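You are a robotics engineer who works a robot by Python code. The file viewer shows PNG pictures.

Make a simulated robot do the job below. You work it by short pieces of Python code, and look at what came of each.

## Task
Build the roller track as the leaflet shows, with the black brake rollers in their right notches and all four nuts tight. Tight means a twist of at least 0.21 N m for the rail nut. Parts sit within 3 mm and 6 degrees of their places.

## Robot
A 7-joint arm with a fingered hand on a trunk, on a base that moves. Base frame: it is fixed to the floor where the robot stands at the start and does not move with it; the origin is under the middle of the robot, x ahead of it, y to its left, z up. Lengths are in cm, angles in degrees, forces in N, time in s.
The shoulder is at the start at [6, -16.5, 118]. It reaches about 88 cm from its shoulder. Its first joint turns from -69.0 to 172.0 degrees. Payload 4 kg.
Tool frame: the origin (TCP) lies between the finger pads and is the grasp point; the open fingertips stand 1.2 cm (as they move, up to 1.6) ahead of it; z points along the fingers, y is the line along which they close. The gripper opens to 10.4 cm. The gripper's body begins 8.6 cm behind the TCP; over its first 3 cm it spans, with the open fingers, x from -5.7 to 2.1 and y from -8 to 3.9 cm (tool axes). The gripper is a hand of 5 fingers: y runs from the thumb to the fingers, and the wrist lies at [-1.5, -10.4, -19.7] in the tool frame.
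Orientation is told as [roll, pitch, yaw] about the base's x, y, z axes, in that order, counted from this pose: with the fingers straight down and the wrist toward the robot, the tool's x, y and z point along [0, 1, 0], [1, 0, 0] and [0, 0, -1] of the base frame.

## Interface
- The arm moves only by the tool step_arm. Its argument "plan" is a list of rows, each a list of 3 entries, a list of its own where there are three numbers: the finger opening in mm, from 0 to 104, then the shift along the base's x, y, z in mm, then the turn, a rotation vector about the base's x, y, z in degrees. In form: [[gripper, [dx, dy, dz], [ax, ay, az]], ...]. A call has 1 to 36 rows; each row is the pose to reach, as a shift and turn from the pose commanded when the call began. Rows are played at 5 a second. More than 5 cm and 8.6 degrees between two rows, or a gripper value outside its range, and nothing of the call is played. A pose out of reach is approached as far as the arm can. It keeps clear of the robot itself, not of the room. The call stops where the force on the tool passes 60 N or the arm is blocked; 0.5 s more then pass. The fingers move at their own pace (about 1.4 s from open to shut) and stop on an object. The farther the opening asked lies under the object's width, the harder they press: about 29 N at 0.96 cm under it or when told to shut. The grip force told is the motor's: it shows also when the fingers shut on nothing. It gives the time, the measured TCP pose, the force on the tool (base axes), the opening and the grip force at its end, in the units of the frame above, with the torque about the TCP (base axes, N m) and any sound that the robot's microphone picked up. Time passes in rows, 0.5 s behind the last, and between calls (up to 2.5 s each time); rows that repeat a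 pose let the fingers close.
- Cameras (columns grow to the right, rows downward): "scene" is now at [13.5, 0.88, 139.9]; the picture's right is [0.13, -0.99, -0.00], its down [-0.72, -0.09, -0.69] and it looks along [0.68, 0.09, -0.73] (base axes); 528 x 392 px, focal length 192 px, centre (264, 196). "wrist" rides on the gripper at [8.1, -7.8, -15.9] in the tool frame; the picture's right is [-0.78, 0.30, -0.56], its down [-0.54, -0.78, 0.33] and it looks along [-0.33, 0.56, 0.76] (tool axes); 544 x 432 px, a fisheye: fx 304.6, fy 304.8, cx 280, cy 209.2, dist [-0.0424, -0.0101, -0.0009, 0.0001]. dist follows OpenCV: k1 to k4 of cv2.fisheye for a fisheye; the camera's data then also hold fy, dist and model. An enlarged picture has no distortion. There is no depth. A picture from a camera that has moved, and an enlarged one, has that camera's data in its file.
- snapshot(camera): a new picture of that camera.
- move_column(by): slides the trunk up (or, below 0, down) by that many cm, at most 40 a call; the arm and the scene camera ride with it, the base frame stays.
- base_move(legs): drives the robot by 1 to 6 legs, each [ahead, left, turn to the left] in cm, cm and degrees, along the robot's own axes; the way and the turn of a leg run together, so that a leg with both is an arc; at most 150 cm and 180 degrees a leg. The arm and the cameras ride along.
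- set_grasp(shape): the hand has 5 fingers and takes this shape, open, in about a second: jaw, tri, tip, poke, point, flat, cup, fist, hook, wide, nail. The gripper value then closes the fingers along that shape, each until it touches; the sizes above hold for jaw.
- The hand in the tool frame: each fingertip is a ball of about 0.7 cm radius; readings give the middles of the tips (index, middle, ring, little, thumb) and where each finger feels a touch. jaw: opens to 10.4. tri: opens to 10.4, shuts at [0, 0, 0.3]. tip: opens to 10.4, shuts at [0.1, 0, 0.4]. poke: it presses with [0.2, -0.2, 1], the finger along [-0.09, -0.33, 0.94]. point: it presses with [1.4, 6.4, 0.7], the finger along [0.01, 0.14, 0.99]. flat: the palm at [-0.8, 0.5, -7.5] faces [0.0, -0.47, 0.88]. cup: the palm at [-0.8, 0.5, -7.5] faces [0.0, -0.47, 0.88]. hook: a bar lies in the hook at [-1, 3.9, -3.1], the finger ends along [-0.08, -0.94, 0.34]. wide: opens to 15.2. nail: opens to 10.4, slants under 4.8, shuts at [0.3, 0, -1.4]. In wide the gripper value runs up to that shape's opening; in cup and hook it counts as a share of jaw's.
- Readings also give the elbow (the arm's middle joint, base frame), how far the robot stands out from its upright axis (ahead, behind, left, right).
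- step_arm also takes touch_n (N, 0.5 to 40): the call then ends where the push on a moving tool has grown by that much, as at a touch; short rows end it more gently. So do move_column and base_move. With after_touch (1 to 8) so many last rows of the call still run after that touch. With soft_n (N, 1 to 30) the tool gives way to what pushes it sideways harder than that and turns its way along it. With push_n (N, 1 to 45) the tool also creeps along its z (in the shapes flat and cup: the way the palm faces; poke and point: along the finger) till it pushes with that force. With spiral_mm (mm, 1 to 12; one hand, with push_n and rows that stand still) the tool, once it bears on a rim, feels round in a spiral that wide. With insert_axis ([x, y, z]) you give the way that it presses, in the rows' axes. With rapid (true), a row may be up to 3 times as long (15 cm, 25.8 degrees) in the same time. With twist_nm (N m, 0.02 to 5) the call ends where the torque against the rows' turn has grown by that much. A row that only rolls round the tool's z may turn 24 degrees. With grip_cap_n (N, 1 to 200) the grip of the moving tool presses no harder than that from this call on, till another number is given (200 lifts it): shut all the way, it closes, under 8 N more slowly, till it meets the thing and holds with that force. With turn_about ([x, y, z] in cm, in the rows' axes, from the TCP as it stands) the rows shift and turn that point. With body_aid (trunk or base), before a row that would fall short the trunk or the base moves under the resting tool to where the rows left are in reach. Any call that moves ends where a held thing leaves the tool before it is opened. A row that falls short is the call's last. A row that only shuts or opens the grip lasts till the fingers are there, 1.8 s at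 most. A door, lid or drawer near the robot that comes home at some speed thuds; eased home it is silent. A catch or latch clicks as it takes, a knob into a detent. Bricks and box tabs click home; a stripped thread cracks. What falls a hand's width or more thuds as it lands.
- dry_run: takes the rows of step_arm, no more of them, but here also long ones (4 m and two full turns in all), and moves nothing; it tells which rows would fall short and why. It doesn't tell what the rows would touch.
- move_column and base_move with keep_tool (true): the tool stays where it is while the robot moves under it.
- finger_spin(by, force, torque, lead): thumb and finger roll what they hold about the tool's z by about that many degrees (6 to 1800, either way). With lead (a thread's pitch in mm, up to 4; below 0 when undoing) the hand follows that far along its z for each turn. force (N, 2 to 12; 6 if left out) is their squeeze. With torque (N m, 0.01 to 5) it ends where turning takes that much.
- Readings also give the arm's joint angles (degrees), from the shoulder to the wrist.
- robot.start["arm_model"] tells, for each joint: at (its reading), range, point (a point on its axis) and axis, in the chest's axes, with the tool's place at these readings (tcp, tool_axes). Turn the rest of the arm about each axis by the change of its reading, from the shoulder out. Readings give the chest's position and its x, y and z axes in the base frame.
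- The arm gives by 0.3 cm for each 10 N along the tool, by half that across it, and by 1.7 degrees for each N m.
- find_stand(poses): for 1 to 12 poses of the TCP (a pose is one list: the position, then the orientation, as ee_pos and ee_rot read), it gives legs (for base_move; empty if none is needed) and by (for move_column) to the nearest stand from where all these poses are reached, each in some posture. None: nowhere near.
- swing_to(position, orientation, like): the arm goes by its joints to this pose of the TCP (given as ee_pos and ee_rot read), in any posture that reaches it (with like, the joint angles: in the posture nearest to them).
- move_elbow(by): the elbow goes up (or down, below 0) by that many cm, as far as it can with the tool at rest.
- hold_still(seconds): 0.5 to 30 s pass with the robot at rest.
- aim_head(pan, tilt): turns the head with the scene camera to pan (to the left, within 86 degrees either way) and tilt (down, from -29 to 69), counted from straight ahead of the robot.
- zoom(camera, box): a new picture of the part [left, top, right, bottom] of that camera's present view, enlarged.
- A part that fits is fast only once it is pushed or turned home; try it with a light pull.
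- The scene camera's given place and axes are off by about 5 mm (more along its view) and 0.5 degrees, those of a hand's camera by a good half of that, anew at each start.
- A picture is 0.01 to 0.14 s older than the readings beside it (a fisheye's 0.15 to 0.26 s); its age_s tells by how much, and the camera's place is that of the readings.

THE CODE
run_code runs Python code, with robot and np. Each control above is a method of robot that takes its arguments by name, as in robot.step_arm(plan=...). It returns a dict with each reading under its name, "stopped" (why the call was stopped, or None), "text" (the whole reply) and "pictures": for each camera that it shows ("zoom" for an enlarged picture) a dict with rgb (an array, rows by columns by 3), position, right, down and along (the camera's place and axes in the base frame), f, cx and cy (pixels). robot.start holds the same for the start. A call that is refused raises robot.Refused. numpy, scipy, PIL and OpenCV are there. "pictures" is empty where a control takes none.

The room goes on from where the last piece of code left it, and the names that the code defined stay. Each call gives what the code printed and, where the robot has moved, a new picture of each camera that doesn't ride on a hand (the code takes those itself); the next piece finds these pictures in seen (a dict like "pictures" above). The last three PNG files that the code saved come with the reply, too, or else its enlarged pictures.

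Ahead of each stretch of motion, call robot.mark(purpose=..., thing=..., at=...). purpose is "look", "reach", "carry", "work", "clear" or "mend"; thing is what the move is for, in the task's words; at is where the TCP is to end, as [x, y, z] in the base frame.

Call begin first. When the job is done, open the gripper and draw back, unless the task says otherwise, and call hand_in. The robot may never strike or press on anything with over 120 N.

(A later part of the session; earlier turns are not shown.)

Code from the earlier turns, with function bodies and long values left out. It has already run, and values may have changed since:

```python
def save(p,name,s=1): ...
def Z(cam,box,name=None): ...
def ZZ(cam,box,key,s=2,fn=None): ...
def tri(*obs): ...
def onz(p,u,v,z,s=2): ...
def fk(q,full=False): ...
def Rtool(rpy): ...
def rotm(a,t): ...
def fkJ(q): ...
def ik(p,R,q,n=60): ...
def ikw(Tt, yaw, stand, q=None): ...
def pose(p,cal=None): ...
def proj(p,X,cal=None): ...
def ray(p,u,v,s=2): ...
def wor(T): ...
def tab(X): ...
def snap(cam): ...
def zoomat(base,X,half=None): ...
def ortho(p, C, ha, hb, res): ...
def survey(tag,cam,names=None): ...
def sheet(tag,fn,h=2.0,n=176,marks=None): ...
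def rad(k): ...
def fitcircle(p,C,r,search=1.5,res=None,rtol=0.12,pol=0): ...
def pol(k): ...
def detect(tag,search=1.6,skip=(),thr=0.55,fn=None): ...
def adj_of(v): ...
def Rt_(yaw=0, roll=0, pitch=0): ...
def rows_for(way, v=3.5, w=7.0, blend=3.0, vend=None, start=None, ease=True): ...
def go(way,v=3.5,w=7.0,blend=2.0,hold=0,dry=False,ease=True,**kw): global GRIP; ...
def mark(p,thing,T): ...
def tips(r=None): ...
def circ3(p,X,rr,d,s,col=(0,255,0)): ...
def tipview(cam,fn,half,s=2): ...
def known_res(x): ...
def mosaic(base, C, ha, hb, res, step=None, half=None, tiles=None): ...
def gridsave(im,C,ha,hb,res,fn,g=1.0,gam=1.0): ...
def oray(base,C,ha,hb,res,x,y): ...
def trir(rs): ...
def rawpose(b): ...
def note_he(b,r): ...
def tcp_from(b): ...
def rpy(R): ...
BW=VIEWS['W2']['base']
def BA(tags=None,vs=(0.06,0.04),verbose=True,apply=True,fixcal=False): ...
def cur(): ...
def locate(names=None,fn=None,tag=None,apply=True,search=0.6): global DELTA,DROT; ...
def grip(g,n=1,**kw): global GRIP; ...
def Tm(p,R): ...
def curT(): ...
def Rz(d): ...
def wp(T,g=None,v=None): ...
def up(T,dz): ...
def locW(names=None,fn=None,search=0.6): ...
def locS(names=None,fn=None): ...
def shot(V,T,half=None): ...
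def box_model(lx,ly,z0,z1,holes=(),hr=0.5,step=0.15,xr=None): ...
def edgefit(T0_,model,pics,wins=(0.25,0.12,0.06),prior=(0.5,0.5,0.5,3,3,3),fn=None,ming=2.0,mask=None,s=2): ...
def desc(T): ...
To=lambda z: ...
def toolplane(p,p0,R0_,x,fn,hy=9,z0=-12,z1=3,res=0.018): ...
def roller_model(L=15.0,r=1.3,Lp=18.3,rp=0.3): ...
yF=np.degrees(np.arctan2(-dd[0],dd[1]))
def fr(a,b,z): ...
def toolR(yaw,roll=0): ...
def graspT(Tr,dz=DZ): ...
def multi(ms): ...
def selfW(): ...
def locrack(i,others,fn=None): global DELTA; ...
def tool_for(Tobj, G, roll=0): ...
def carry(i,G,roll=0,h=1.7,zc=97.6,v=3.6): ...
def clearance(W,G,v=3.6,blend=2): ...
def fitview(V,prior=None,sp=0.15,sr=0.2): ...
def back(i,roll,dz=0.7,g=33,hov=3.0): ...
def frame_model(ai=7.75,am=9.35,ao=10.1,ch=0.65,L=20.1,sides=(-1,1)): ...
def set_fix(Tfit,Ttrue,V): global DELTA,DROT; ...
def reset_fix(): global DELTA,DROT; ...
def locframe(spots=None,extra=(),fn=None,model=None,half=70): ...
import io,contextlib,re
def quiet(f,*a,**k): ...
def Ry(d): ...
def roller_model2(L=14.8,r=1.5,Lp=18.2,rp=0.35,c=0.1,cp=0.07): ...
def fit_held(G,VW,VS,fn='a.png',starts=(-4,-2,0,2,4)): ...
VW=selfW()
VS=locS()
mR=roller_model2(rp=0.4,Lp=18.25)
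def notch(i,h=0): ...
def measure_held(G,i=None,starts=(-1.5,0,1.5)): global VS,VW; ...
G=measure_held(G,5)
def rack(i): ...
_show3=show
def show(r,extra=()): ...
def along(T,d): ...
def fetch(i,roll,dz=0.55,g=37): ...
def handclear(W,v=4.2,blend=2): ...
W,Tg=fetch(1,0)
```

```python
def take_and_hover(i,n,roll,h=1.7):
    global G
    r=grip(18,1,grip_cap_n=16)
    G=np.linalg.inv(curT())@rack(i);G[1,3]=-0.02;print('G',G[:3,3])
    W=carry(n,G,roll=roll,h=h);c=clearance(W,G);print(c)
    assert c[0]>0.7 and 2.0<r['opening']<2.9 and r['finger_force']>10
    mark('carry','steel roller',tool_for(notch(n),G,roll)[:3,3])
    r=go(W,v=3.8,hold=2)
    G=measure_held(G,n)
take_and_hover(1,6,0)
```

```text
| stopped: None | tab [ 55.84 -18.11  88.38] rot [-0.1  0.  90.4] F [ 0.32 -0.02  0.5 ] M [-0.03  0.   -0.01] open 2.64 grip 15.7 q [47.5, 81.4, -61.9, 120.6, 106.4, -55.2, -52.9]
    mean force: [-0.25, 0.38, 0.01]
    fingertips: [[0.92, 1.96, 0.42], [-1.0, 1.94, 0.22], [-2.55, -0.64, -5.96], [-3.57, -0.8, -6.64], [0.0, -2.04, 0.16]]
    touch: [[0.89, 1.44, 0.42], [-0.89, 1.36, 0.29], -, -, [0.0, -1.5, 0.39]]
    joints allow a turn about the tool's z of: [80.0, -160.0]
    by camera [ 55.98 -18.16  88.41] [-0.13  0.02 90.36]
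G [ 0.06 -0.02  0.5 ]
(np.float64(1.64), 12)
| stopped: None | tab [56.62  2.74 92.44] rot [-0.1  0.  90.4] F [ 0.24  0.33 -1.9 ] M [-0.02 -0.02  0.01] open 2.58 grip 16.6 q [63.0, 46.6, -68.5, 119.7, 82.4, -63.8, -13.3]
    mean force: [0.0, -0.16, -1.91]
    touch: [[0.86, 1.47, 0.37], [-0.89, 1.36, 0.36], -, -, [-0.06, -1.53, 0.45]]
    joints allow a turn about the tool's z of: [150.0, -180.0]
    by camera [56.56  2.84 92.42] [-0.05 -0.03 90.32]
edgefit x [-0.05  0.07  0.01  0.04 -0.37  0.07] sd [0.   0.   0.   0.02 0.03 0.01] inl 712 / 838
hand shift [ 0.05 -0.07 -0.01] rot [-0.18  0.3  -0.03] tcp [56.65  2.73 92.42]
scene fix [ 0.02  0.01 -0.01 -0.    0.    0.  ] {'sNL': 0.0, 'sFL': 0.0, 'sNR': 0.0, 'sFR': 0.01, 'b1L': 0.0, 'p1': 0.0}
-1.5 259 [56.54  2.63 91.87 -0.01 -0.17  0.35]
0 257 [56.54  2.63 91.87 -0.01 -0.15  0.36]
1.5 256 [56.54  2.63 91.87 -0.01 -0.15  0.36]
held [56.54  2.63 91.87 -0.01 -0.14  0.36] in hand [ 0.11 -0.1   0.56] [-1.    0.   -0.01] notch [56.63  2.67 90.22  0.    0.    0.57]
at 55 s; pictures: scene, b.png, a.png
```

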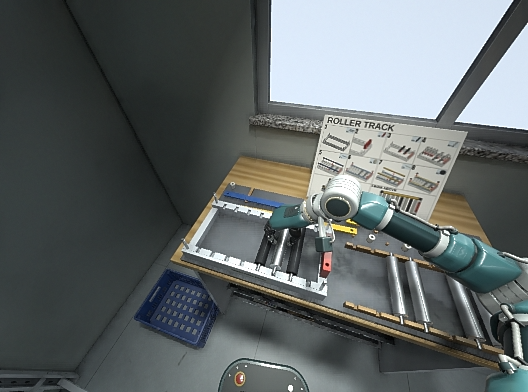

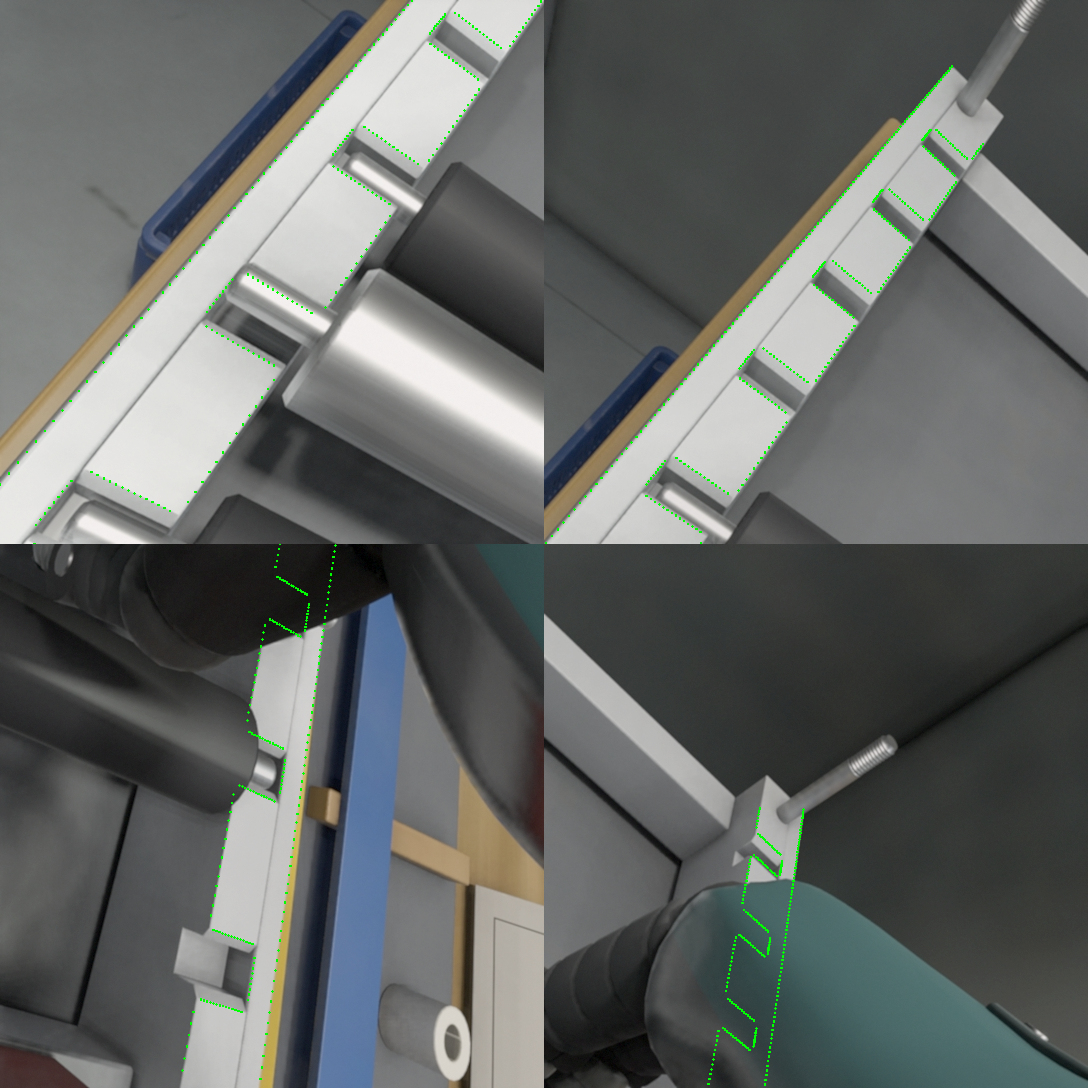

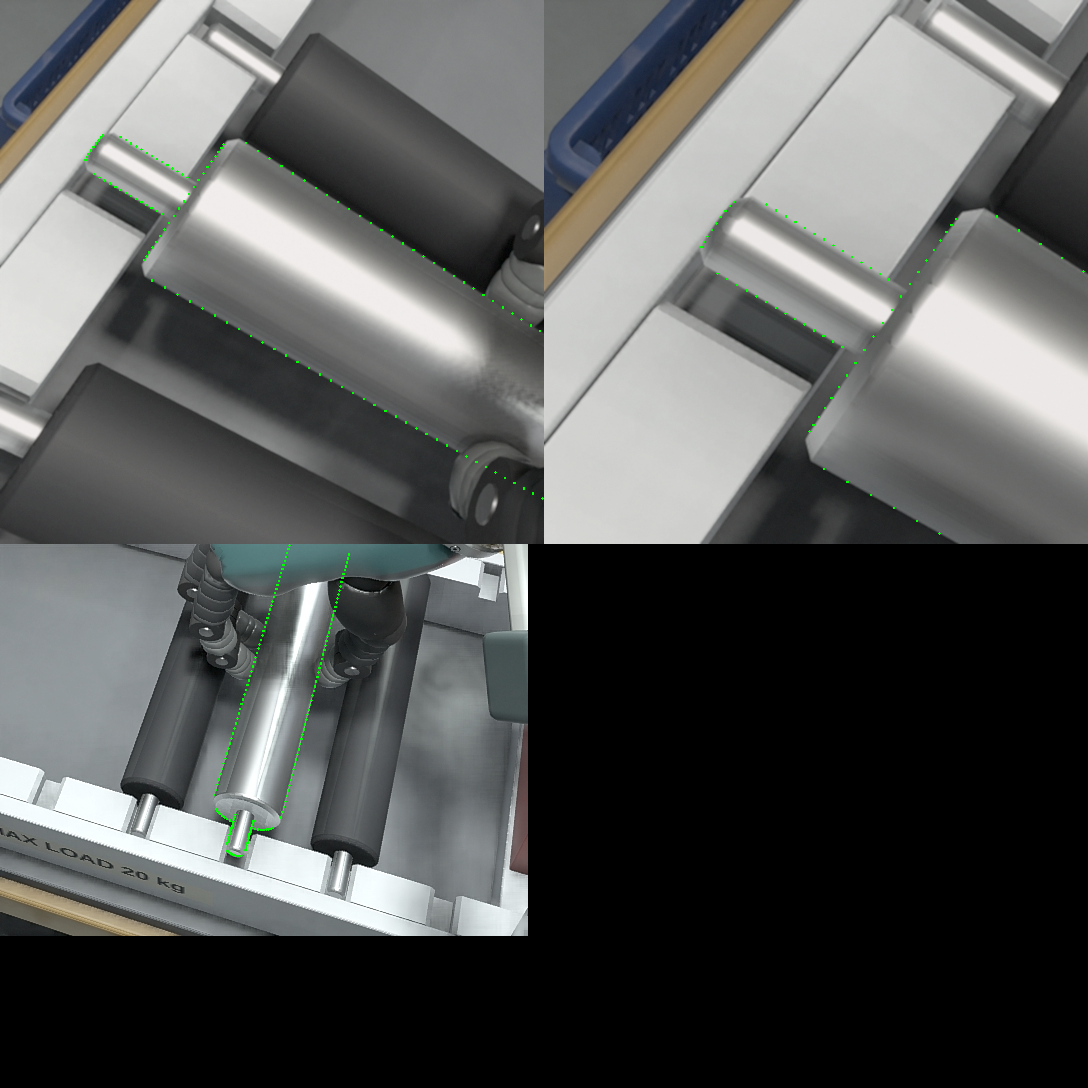

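```python
r=go([wp(tool_for(notch(6,1.25),G),None,0.3),wp(tool_for(notch(6,0.82),G),None,0.3)],w=1.5,ease=False,touch_n=5)
print(desc(curT()@G))
if not r['stopped']:
    mark('clear','steel roller',curT()[:3,3]+[0,0,3])
    r=grip(31,1)
    VW=locframe();pics=[shot(VW,notch(6)[:3,3]+[-5,0,0],80)];save(pics[0],'a.png',2)
save(BW,'c.png',2)
```

```text
| stopped: None | tab [56.68  2.51 91.78] rot [-0.1  0.1 90.8] F [-0.83 -0.74 -1.7 ] M [ 0.01 -0.03 -0.01] open 2.51 grip 16.0 q [62.2, 46.6, -68.8, 119.1, 82.3, -63.2, -14.7]
    touch: [[0.85, 1.39, 0.42], [-0.88, 1.44, 0.39], -, -, [0.04, -1.54, 0.38]]
    joints allow a turn about the tool's z of: [150.0, -180.0]
    by camera [56.76  2.66 91.63] [ 0.04 -0.05 90.84]
[56.62  2.49 91.15 -0.01 -0.46  0.89]
| stopped: None | tab [56.69  2.49 91.78] rot [-0.2  0.  90.8] F [-0.33 -0.3   1.2 ] M [ 0.1  -0.04 -0.02] open 3.02 grip 0.0 q [62.2, 46.7, -68.7, 119.1, 82.4, -63.2, -14.7]
    mean force: [0.08, -0.12, 0.02]
    fingertips: [[0.79, 2.07, 0.38], [-0.92, 2.08, 0.37], [-2.45, -0.42, -6.63], [-3.69, -0.57, -7.13], [-0.07, -2.34, 0.36]]
    touch: [-, [-0.95, 3.86, 0.15], -, -, -]
    joints allow a turn about the tool's z of: [150.0, -180.0]
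    by camera [56.76  2.64 91.63] [ 0.01 -0.1  90.82]
edgefit x [-0.03 -0.07  0.01 -0.03 -0.39  0.04] sd [0.   0.   0.   0.02 0.03 0.01] inl 751 / 832
hand shift [ 0.03  0.07 -0.01] rot [-0.13  0.26 -0.05] tcp [56.75  2.63 91.7 ]
at 57 s; pictures: scene, a.png, c.png
```

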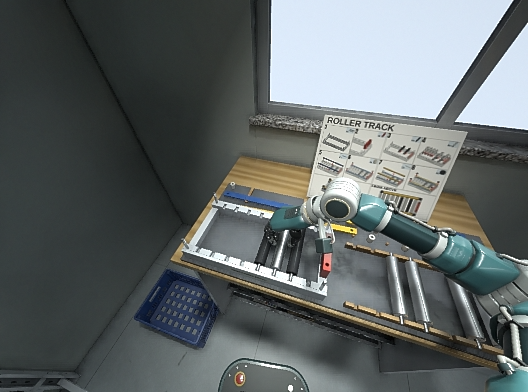

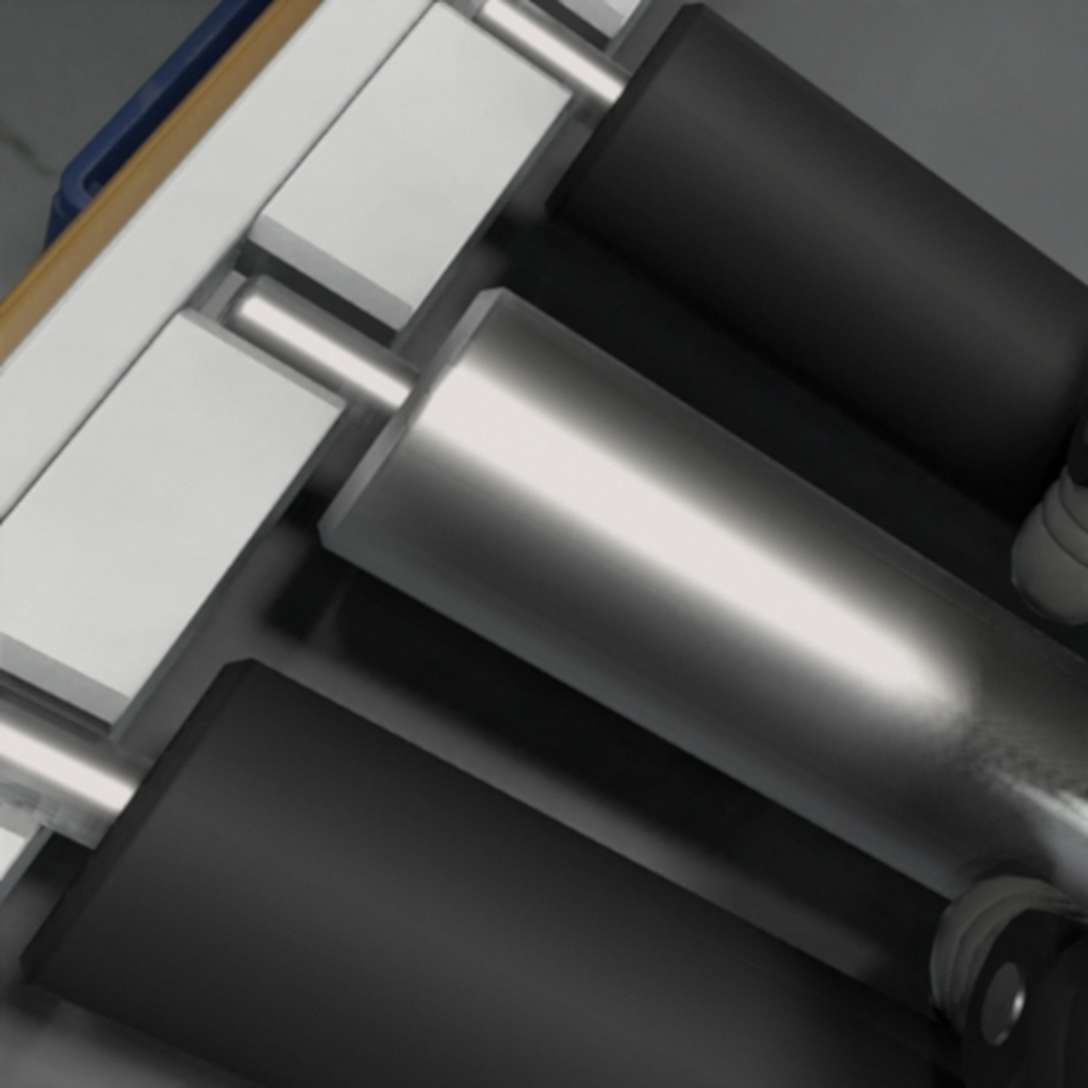

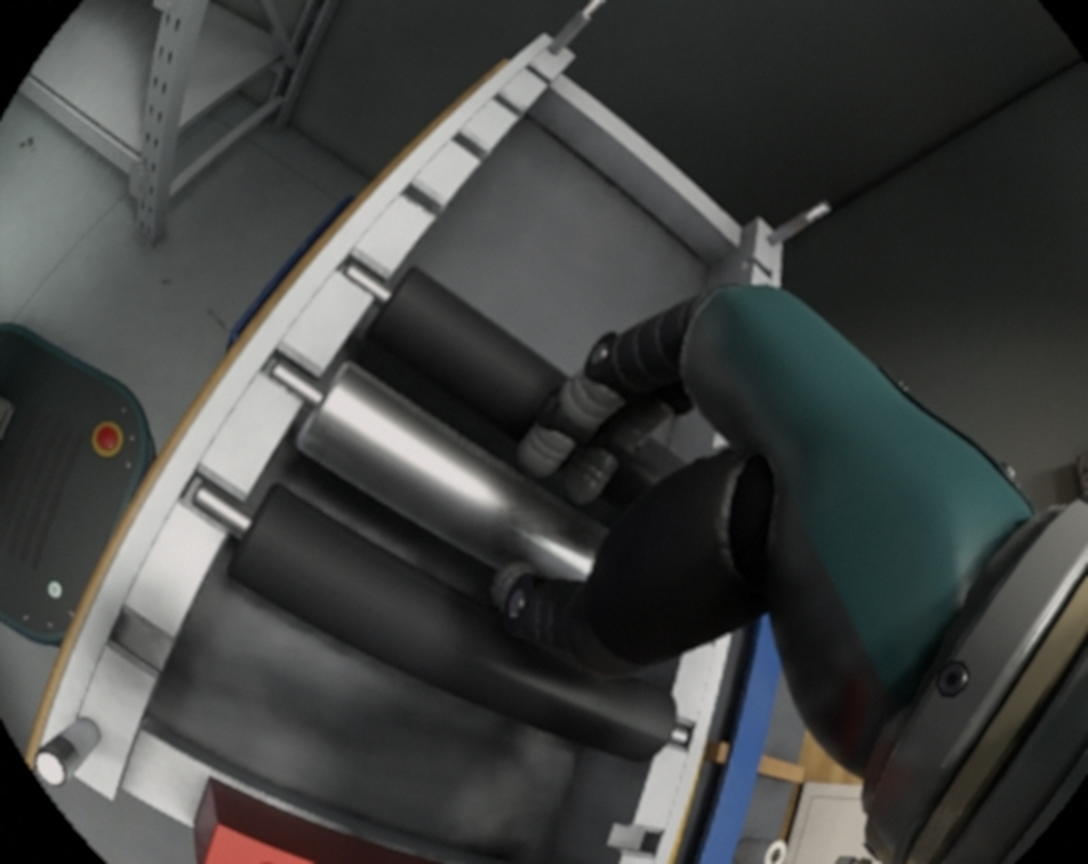

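```python
def cycle(i,n,roll=-15,h=1.7):
    W,Tg=fetch(i,roll);c=handclear(W);print(c);assert c[0]>0.4
    mark('reach','steel roller',Tg[:3,3])
    r=go(W,v=4.2);e=curT()[:3,3]-Tg[:3,3];print(e,r.get('touch'))
    assert not r['stopped'] and np.abs(e).max()<0.3 and abs(r['wrist_force'][2])<4
    take_and_hover(i,n,roll,h)
cycle(3,4)
```

```text
(np.float64(1.06), 15)
| stopped: None | tab [ 55.84 -28.27  88.3 ] rot [-0.1 15.2 90.7] F [-0.24  0.2   0.1 ] M [-0.01  0.    0.02] open 3.83 grip 0.0 q [51.9, 88.1, -65.2, 118.6, 100.5, -65.4, -55.4]
    joints allow a turn about the tool's z of: [130.0, -160.0]
    by camera [ 55.76 -28.23  88.33] [-0.11 15.11 90.67]
[-0.13 -0.14 -0.12] None
| stopped: None | tab [ 55.88 -28.29  88.3 ] rot [-0.2 15.2 90.7] F [ 0.72 -0.07  0.2 ] M [-0.   -0.03  0.  ] open 2.66 grip 15.9 q [51.9, 88.2, -65.2, 118.6, 100.5, -65.4, -55.4]
    mean force: [-0.01, 0.18, 0.24]
    fingertips: [[0.87, 1.97, 0.41], [-0.85, 2.03, 0.42], [-2.49, -0.74, -6.02], [-3.6, -0.68, -6.63], [0.03, -1.91, 0.25]]
    touch: [[0.89, 1.58, 0.33], [-0.73, 1.62, 0.32], -, -, [0.09, -1.35, 0.22]]
    joints allow a turn about the tool's z of: [130.0, -160.0]
    by camera [ 55.8  -28.24  88.32] [-0.15 15.12 90.63]
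G [-0.09 -0.02  0.39]
(np.float64(1.64), 17)
| stopped: None | tab [56.49 11.68 92.31] rot [-0.2 15.2 90.7] F [-0.22 -0.02 -2.2 ] M [ 0.01 -0.   -0.02] open 2.61 grip 16.2 q [72.2, 22.6, -75.5, 106.1, 76.0, -79.6, -0.7]
    mean force: [0.28, 0.38, -1.96]
    touch: [[0.99, 1.62, 0.45], [-0.76, 1.47, 0.34], -, -, [0.19, -1.43, 0.34]]
    joints allow a turn about the tool's z of: [170.0, -160.0]
    by camera [56.46 11.65 92.24] [-0.16 15.07 90.75]
edgefit x [-0.    0.05 -0.11 -0.01 -0.38  0.11] sd [0.01 0.   0.01 0.06 0.07 0.02] inl 517 / 579
hand shift [ 0.   -0.05  0.11] rot [-0.19  0.32 -0.13] tcp [56.48 11.62 92.38]
scene fix [ 0.01  0.01 -0.   -0.    0.01  0.  ] {'sNL': 0.0, 'sFL': 0.01, 'sNR': 0.0, 'sFR': 0.0, 'b1L': 0.0, 'b1R': 0.0, 'p1': 0.0}
-1.5 254 [56.56 11.56 91.82  0.05  0.16 -0.25]
0 254 [56.56 11.56 91.82  0.04  0.18 -0.25]
1.5 255 [56.56 11.56 91.82  0.03  0.19 -0.25]
held [56.56 11.56 91.81  0.03  0.14 -0.25] in hand [-0.08  0.09  0.56] [-1.   -0.02  0.  ] notch [56.55 11.47 90.22  0.    0.    0.57]
at 66 s; pictures: scene, b.png, a.png
```

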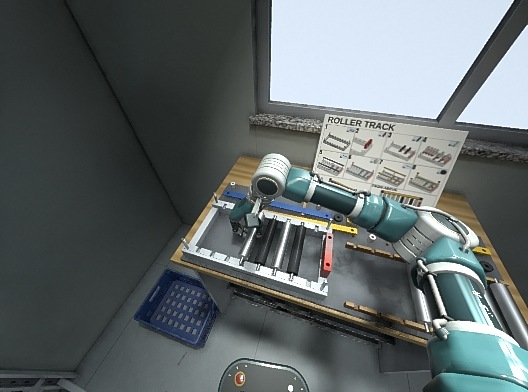

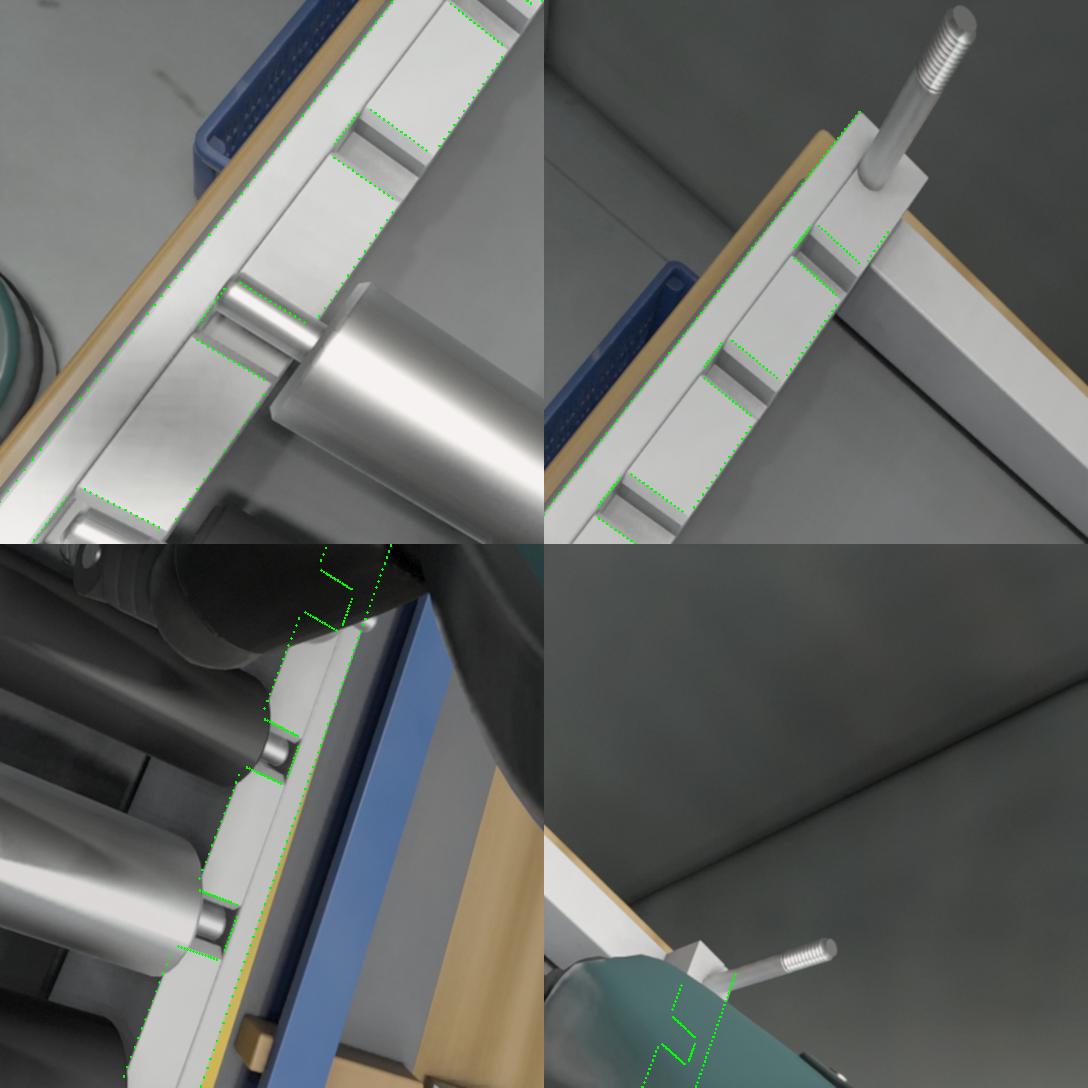

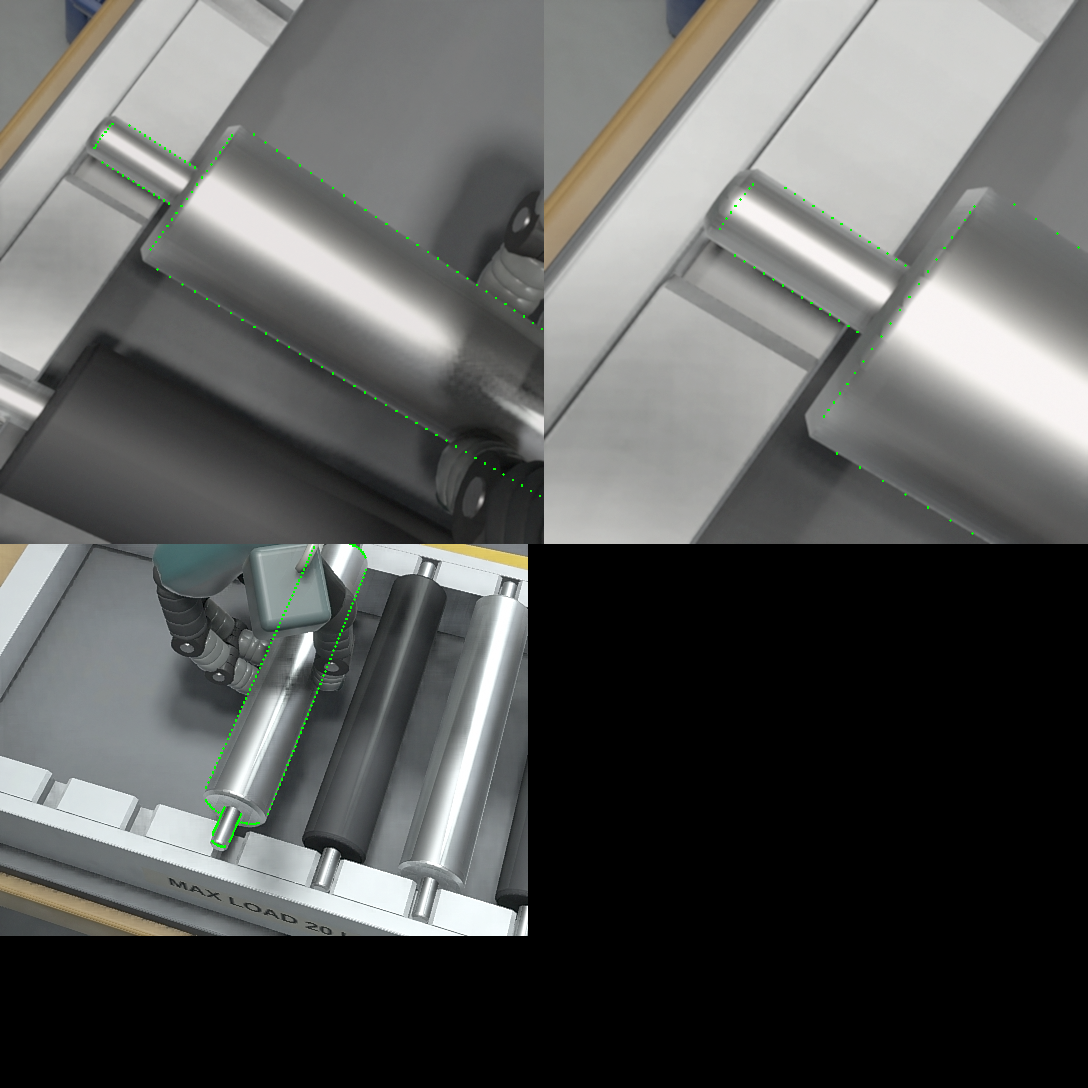

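```python
def axial(G,d):
    return G@Tm([d,0,0],np.eye(3))
def overlay(G,fn='a.png'):
    Tr=curT()@G;p=shot(VW,Tr[:3,3]+[-8,0,0],40);quiet(edgefit,Tr,mR,[p],wins=(0.05,),prior=(1e-4,)*6,fn=fn,s=1)
def seat(n,roll=-15,low=-0.3):
    r=go([wp(tool_for(notch(n,1.2),G,roll),None,0.3),wp(tool_for(notch(n,low),G,roll),None,0.4)],w=1.5,ease=False,touch_n=5)
    d=desc(curT()@G);print('roller',d);return d[2]
G=axial(G,-0.13);overlay(G)
z=seat(4);save(BW,'c.png',2)
```

```text
| stopped: stopped in row 6: the force on the tool changed by as much as was asked; the commanded pose now lies on the row's line, as far along as the tool got | tab [56.52 11.69 90.76] rot [-0.1 15.1 91.2] F [ 0.04  0.09 -1.5 ] M [0.03 0.02 0.01] open 2.6 grip 15.7 q [70.6, 22.8, -76.3, 105.5, 74.8, -78.3, -2.2]
    touch: [[0.84, 1.63, 0.4], [-0.8, 1.51, 0.28], -, -, [0.09, -1.35, 0.37]]
    joints allow a turn about the tool's z of: [170.0, -160.0]
    stopped in row 6: the force on the tool changed by as much as was asked; the commanded pose now lies on the row's line, as far along as the tool got
    by camera [56.56 11.53 90.74] [-0.11 14.98 91.21]
roller [56.49 11.56 90.18  0.11 -0.17  0.32]
at 68 s; pictures: scene, a.png, c.png
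```

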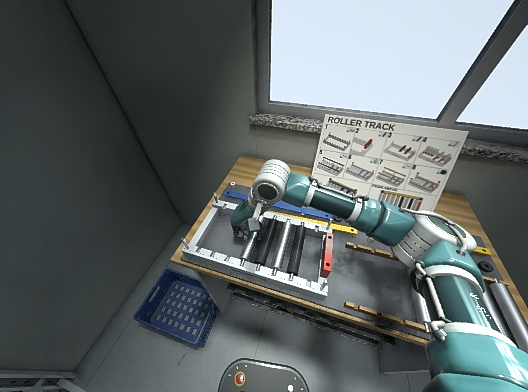

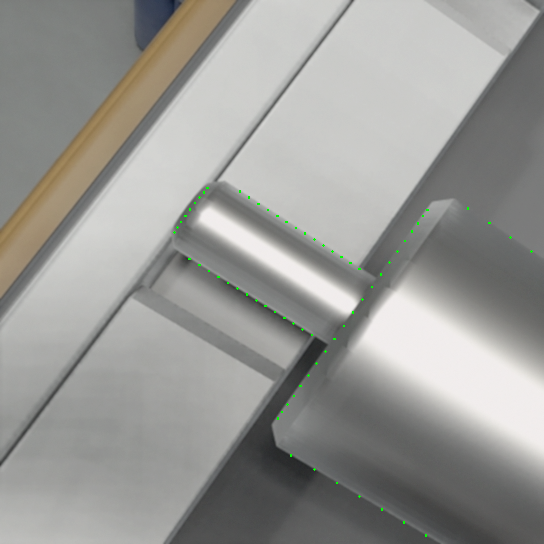

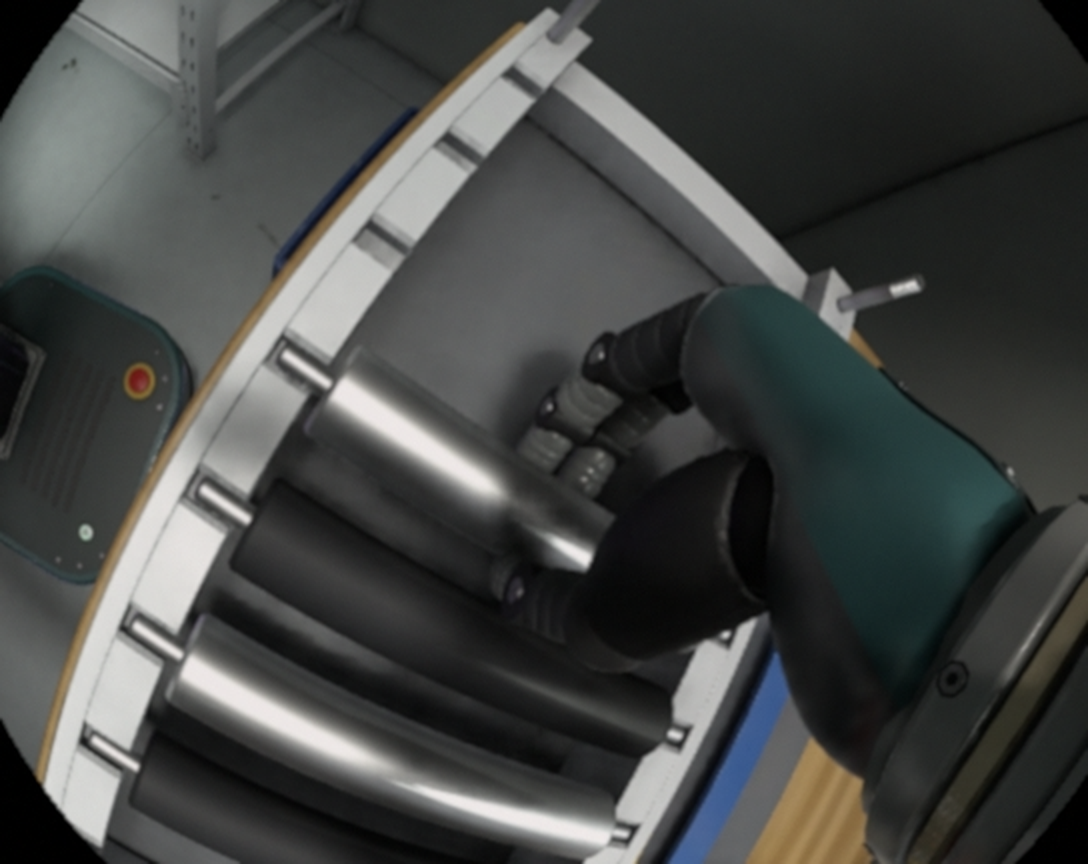

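```python
def release(g=31.5):
    mark('clear','steel roller',along(curT(),-2.6)[:3,3]);return grip(g,1)
def fit_held(G,VW,VS,fn='a.png',starts=None):
    Tr=curT()@G;pics=[shot(VW,Tr[:3,3]+[-5,0,0],80),shot(VW,Tr[:3,3]+[-8,0,0],40),shot(VS,Tr[:3,3]+[-4,0,0],44)];best=None
    for s0,ax in((0,0),(0,-0.15),(-1.5,-0.1),(1.5,-0.1),(0,-0.3)):
        T,txt=quiet(edgefit,Tr@Tm([ax,0,0],Ry(s0)),mR,pics,wins=(0.15,0.1,0.07,0.05),prior=(0.2,0.2,0.2,0.01,2,2));n=int(re.search(r'inl (\d+)',txt).group(1));print(s0,ax,n,desc(T))
        if best is None or n>best[0]:best=(n,T)
    T,_=quiet(edgefit,best[1],mR,pics,wins=(0.05,),prior=(0.2,0.2,0.2,0.01,2,2),fn=fn,s=1);return T
release();cycle(4,3)
```

```text
| stopped: None | tab [56.51 11.66 90.73] rot [-0.1 15.1 91.2] F [ 0.74 -0.3  -0.1 ] M [ 0.01  0.02 -0.05] open 2.91 grip 0.0 q [70.6, 22.9, -76.3, 105.5, 74.7, -78.3, -2.2]
    mean force: [0.16, -0.06, -0.22]
    fingertips: [[0.87, 2.21, 0.39], [-0.92, 2.21, 0.39], [-2.55, -0.48, -6.57], [-3.69, -0.45, -7.15], [0.11, -2.26, 0.27]]
    touch: [-, -, -, -, [0.03, -1.42, 0.23]]
    joints allow a turn about the tool's z of: [170.0, -160.0]
    by camera [56.55 11.52 90.71] [-0.12 14.99 91.16]
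(np.float64(1.14), 19)
| stopped: None | tab [ 56.13 -33.06  88.28] rot [ 0.  14.7 90.8] F [-0.43 -0.26  0.6 ] M [0.01 0.02 0.  ] open 3.64 grip 0.1 q [51.5, 92.7, -66.3, 113.4, 106.4, -65.5, -66.1]
    joints allow a turn about the tool's z of: [150.0, -150.0]
    by camera [ 56.02 -33.11  88.29] [ 0.19 14.72 90.73]
[ 0.11  0.03 -0.14] None
| stopped: None | tab [ 56.14 -33.07  88.28] rot [ 0.  14.7 90.7] F [-0.8   0.43  0.2 ] M [0.05 0.04 0.01] open 2.58 grip 16.1 q [51.5, 92.7, -66.3, 113.4, 106.4, -65.5, -66.1]
    mean force: [-0.19, 0.22, 0.09]
    fingertips: [[0.98, 1.89, 0.38], [-0.86, 1.85, 0.41], [-2.49, -0.69, -6.03], [-3.64, -0.69, -6.63], [-0.07, -2.01, 0.32]]
    touch: [[0.91, 1.5, 0.38], [-0.88, 1.5, 0.31], -, -, [-0.08, -1.49, 0.32]]
    joints allow a turn about the tool's z of: [150.0, -150.0]
    by camera [ 56.03 -33.12  88.3 ] [ 0.17 14.71 90.72]
G [ 0.12 -0.02  0.41]
(np.float64(1.64), 19)
| stopped: None | tab [56.54 16.01 92.3 ] rot [ 0.  14.7 90.8] F [-0.48 -0.67 -1.9 ] M [-0.   -0.01  0.02] open 2.5 grip 16.2 q [72.8, 15.5, -75.7, 99.7, 75.0, -79.6, -0.2]
    mean force: [-0.1, -0.41, -2.27]
    touch: [[0.91, 1.5, 0.44], [-0.78, 1.47, 0.26], -, -, [0.01, -1.48, 0.3]]
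    joints allow a turn about the tool's z of: [160.0, -130.0]
    by camera [56.44 16.05 92.44] [ 0.17 14.76 90.8 ]
edgefit x [-0.08 -0.01  0.04  0.01 -0.34  0.11] sd [0.01 0.01 0.01 0.07 0.08 0.02] inl 468 / 512
hand shift [ 0.08  0.01 -0.04] rot [-0.08  0.25 -0.08] tcp [56.57 16.05 92.33]
scene fix [ 0.02  0.01 -0.01 -0.    0.    0.01] {'sNL': 0.0, 'sFL': 0.0, 'sNR': 0.0, 'sFR': 0.0, 'b1L': 0.0, 'b1R': 0.0}
0 0 286 [56.39 15.89 91.99 -0.03 -1.36  0.62]
0 -0.15 280 [56.36 15.88 92.03 -0.03 -1.33  0.61]
-1.5 -0.1 280 [56.36 15.88 92.03 -0.03 -1.33  0.61]
1.5 -0.1 285 [56.39 15.89 91.99 -0.03 -1.36  0.62]
0 -0.3 271 [56.33 15.87 92.05 -0.03 -1.83  0.49]
held [56.39 15.89 91.99 -0.03 -1.41  0.61] in hand [ 0.18 -0.06  0.37] [-1.   -0.01 -0.03] notch [56.5  15.87 90.22  0.    0.    0.57]
at 78 s; pictures: scene, b.png, a.png
```

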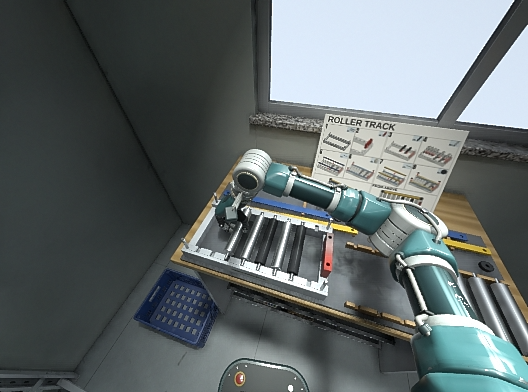

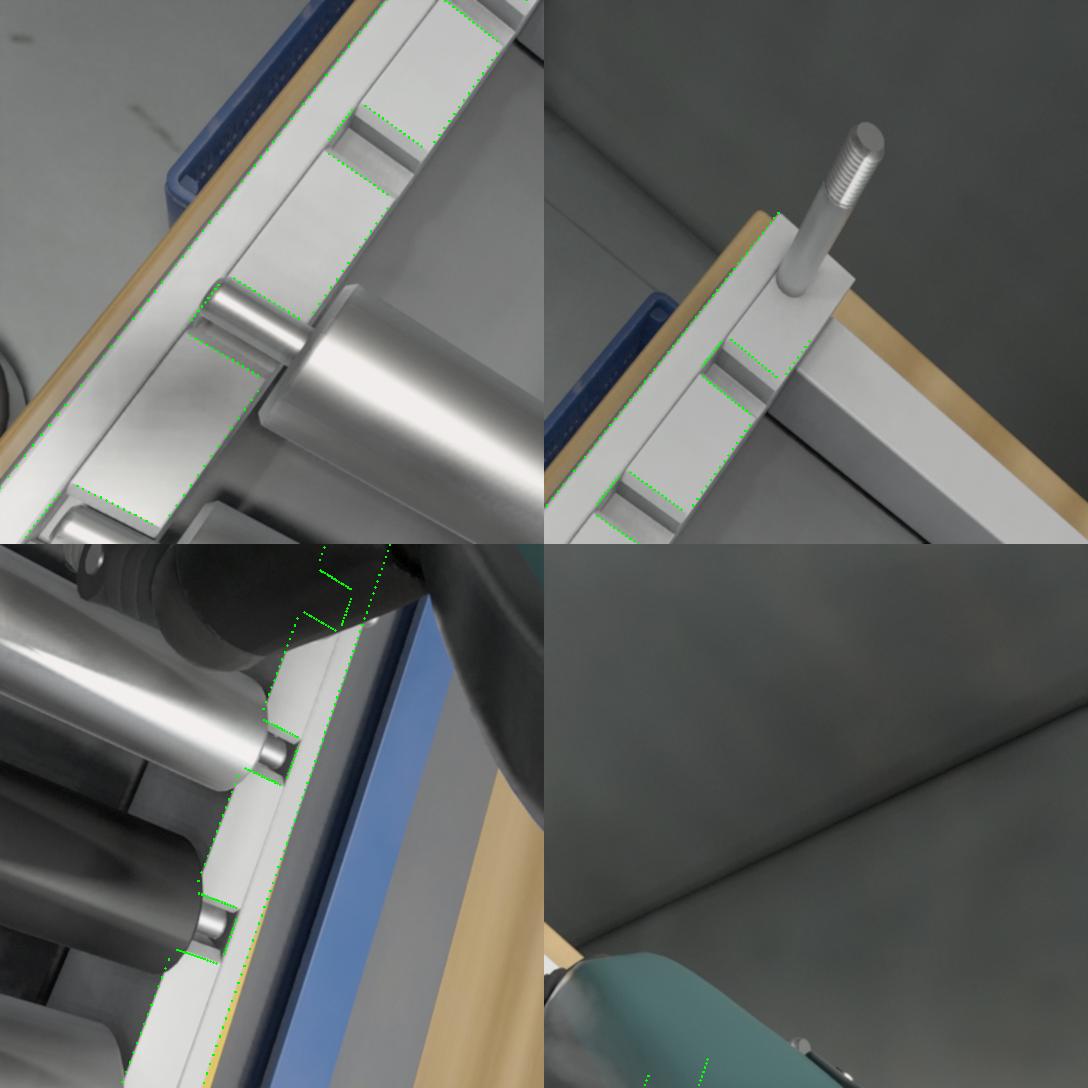

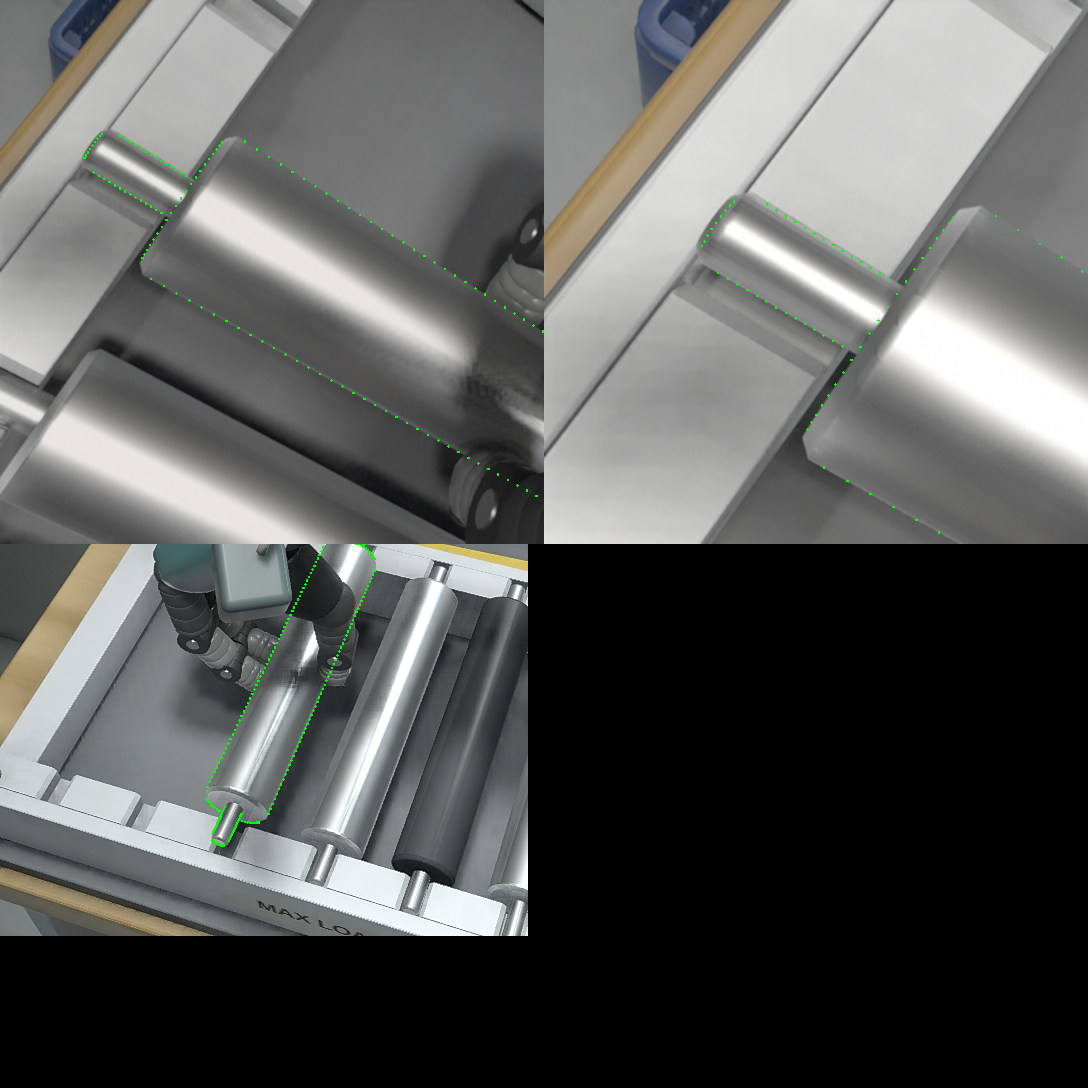

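```python
z=seat(3)
if z<90.45:
    release();cycle(6,2)
```

```text
| stopped: stopped in row 6: the force on the tool changed by as much as was asked; the commanded pose now lies on the row's line, as far along as the tool got | tab [56.6  16.03 90.54] rot [ 1.4 15.2 91.1] F [-0.09  0.58 -0.6 ] M [-0.03  0.02 -0.02] open 2.5 grip 15.9 q [71.2, 15.3, -76.5, 97.9, 74.7, -78.7, -1.6]
    touch: [[0.86, 1.48, 0.44], [-0.86, 1.36, 0.3], -, -, [-0.02, -1.53, 0.31]]
    joints allow a turn about the tool's z of: [160.0, -120.0]
    stopped in row 6: the force on the tool changed by as much as was asked; the commanded pose now lies on the row's line, as far along as the tool got
    by camera [56.71 16.04 90.66] [ 1.32 15.25 91.06]
roller [56.47 15.87 90.27 -0.52 -0.53  0.68]
| stopped: None | tab [56.58 16.01 90.53] rot [ 1.4 15.2 91.1] F [ 0.11 -0.26 -0.6 ] M [ 0.01 -0.   -0.02] open 3.02 grip 0.0 q [71.2, 15.2, -76.5, 97.8, 74.7, -78.7, -1.6]
    mean force: [-0.25, 0.5, 0.55]
    fingertips: [[0.84, 2.14, 0.43], [-0.74, 2.25, 0.46], [-2.51, -0.46, -6.49], [-3.69, -0.56, -7.1], [0.02, -2.3, 0.35]]
    joints allow a turn about the tool's z of: [160.0, -120.0]
    by camera [56.71 16.02 90.65] [ 1.34 15.26 91.08]
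(np.float64(1.15), 22)
| stopped: None | tab [ 56.23 -43.21  88.35] rot [ 0.4 15.  90.9] F [-0.28  0.11  0.  ] M [-0.02  0.02 -0.02] open 3.72 grip 0.1 q [50.9, 98.4, -68.0, 100.6, 115.0, -69.6, -85.2]
    joints allow a turn about the tool's z of: [50.0, -120.0]
    by camera [ 56.1  -43.19  88.31] [ 0.43 15.01 90.96]
[ 0.11 -0.09 -0.1 ] None
| stopped: None | tab [ 56.24 -43.17  88.35] rot [ 0.4 15.  90.8] F [0.26 1.19 0.7 ] M [-0.02 -0.05 -0.02] open 2.52 grip 16.0 q [50.9, 98.4, -68.0, 100.6, 115.0, -69.6, -85.1]
    mean force: [-0.45, 0.85, -0.01]
    fingertips: [[0.95, 1.96, 0.4], [-0.82, 1.95, 0.38], [-2.45, -0.67, -6.12], [-3.53, -0.84, -6.71], [0.03, -2.04, 0.2]]
    touch: [[0.88, 1.4, 0.33], [-0.82, 1.49, 0.47], -, -, [-0.03, -1.47, 0.39]]
    joints allow a turn about the tool's z of: [50.0, -120.0]
    by camera [ 56.12 -43.16  88.31] [ 0.44 15.02 90.92]
G [ 0.13 -0.02  0.44]
(np.float64(1.64), 23)
| stopped: None | tab [56.56 20.59 92.4 ] rot [ 0.2 15.1 90.6] F [ 0.37 -0.69 -2.9 ] M [ 0.02 -0.02  0.02] open 2.44 grip 16.5 q [73.3, 7.9, -76.2, 91.9, 73.6, -79.6, -0.3]
    mean force: [-0.68, 0.31, -1.64]
    touch: [[0.93, 1.52, 0.41], [-0.87, 1.45, 0.42], -, -, [0.03, -1.54, 0.33]]
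    joints allow a turn about the tool's z of: [130.0, -100.0]
    by camera [56.48 20.53 92.41] [ 0.29 15.03 90.72]
edgefit x [-0.06  0.07  0.08 -0.01 -0.23  0.02] sd [0.01 0.01 0.01 0.08 0.08 0.02] inl 387 / 419
hand shift [ 0.06 -0.07 -0.08] rot [-0.1   0.17 -0.07] tcp [56.58 20.49 92.33]
scene fix [ 0.02  0.   -0.    0.   -0.   -0.  ] {'sNL': 0.0, 'sNR': 0.0}
0 0 158 [56.42 20.28 92.17 -0.05  0.45  1.  ]
0 -0.15 283 [56.45 20.3  91.89 -0.06 -1.85  1.08]
-1.5 -0.1 249 [56.33 20.26 92.   -0.07 -2.54  0.8 ]
1.5 -0.1 104 [56.4  20.3  92.06 -0.07  0.61 -0.62]
0 -0.3 197 [56.25 20.37 91.73 -0.03 -4.9  -0.17]
held [56.45 20.3  91.89 -0.06 -1.87  1.08] in hand [ 0.12 -0.06  0.47] [-1.   -0.   -0.04] notch [56.46 20.27 90.22  0.    0.    0.57]
at 92 s; pictures: scene, b.png, a.png
```

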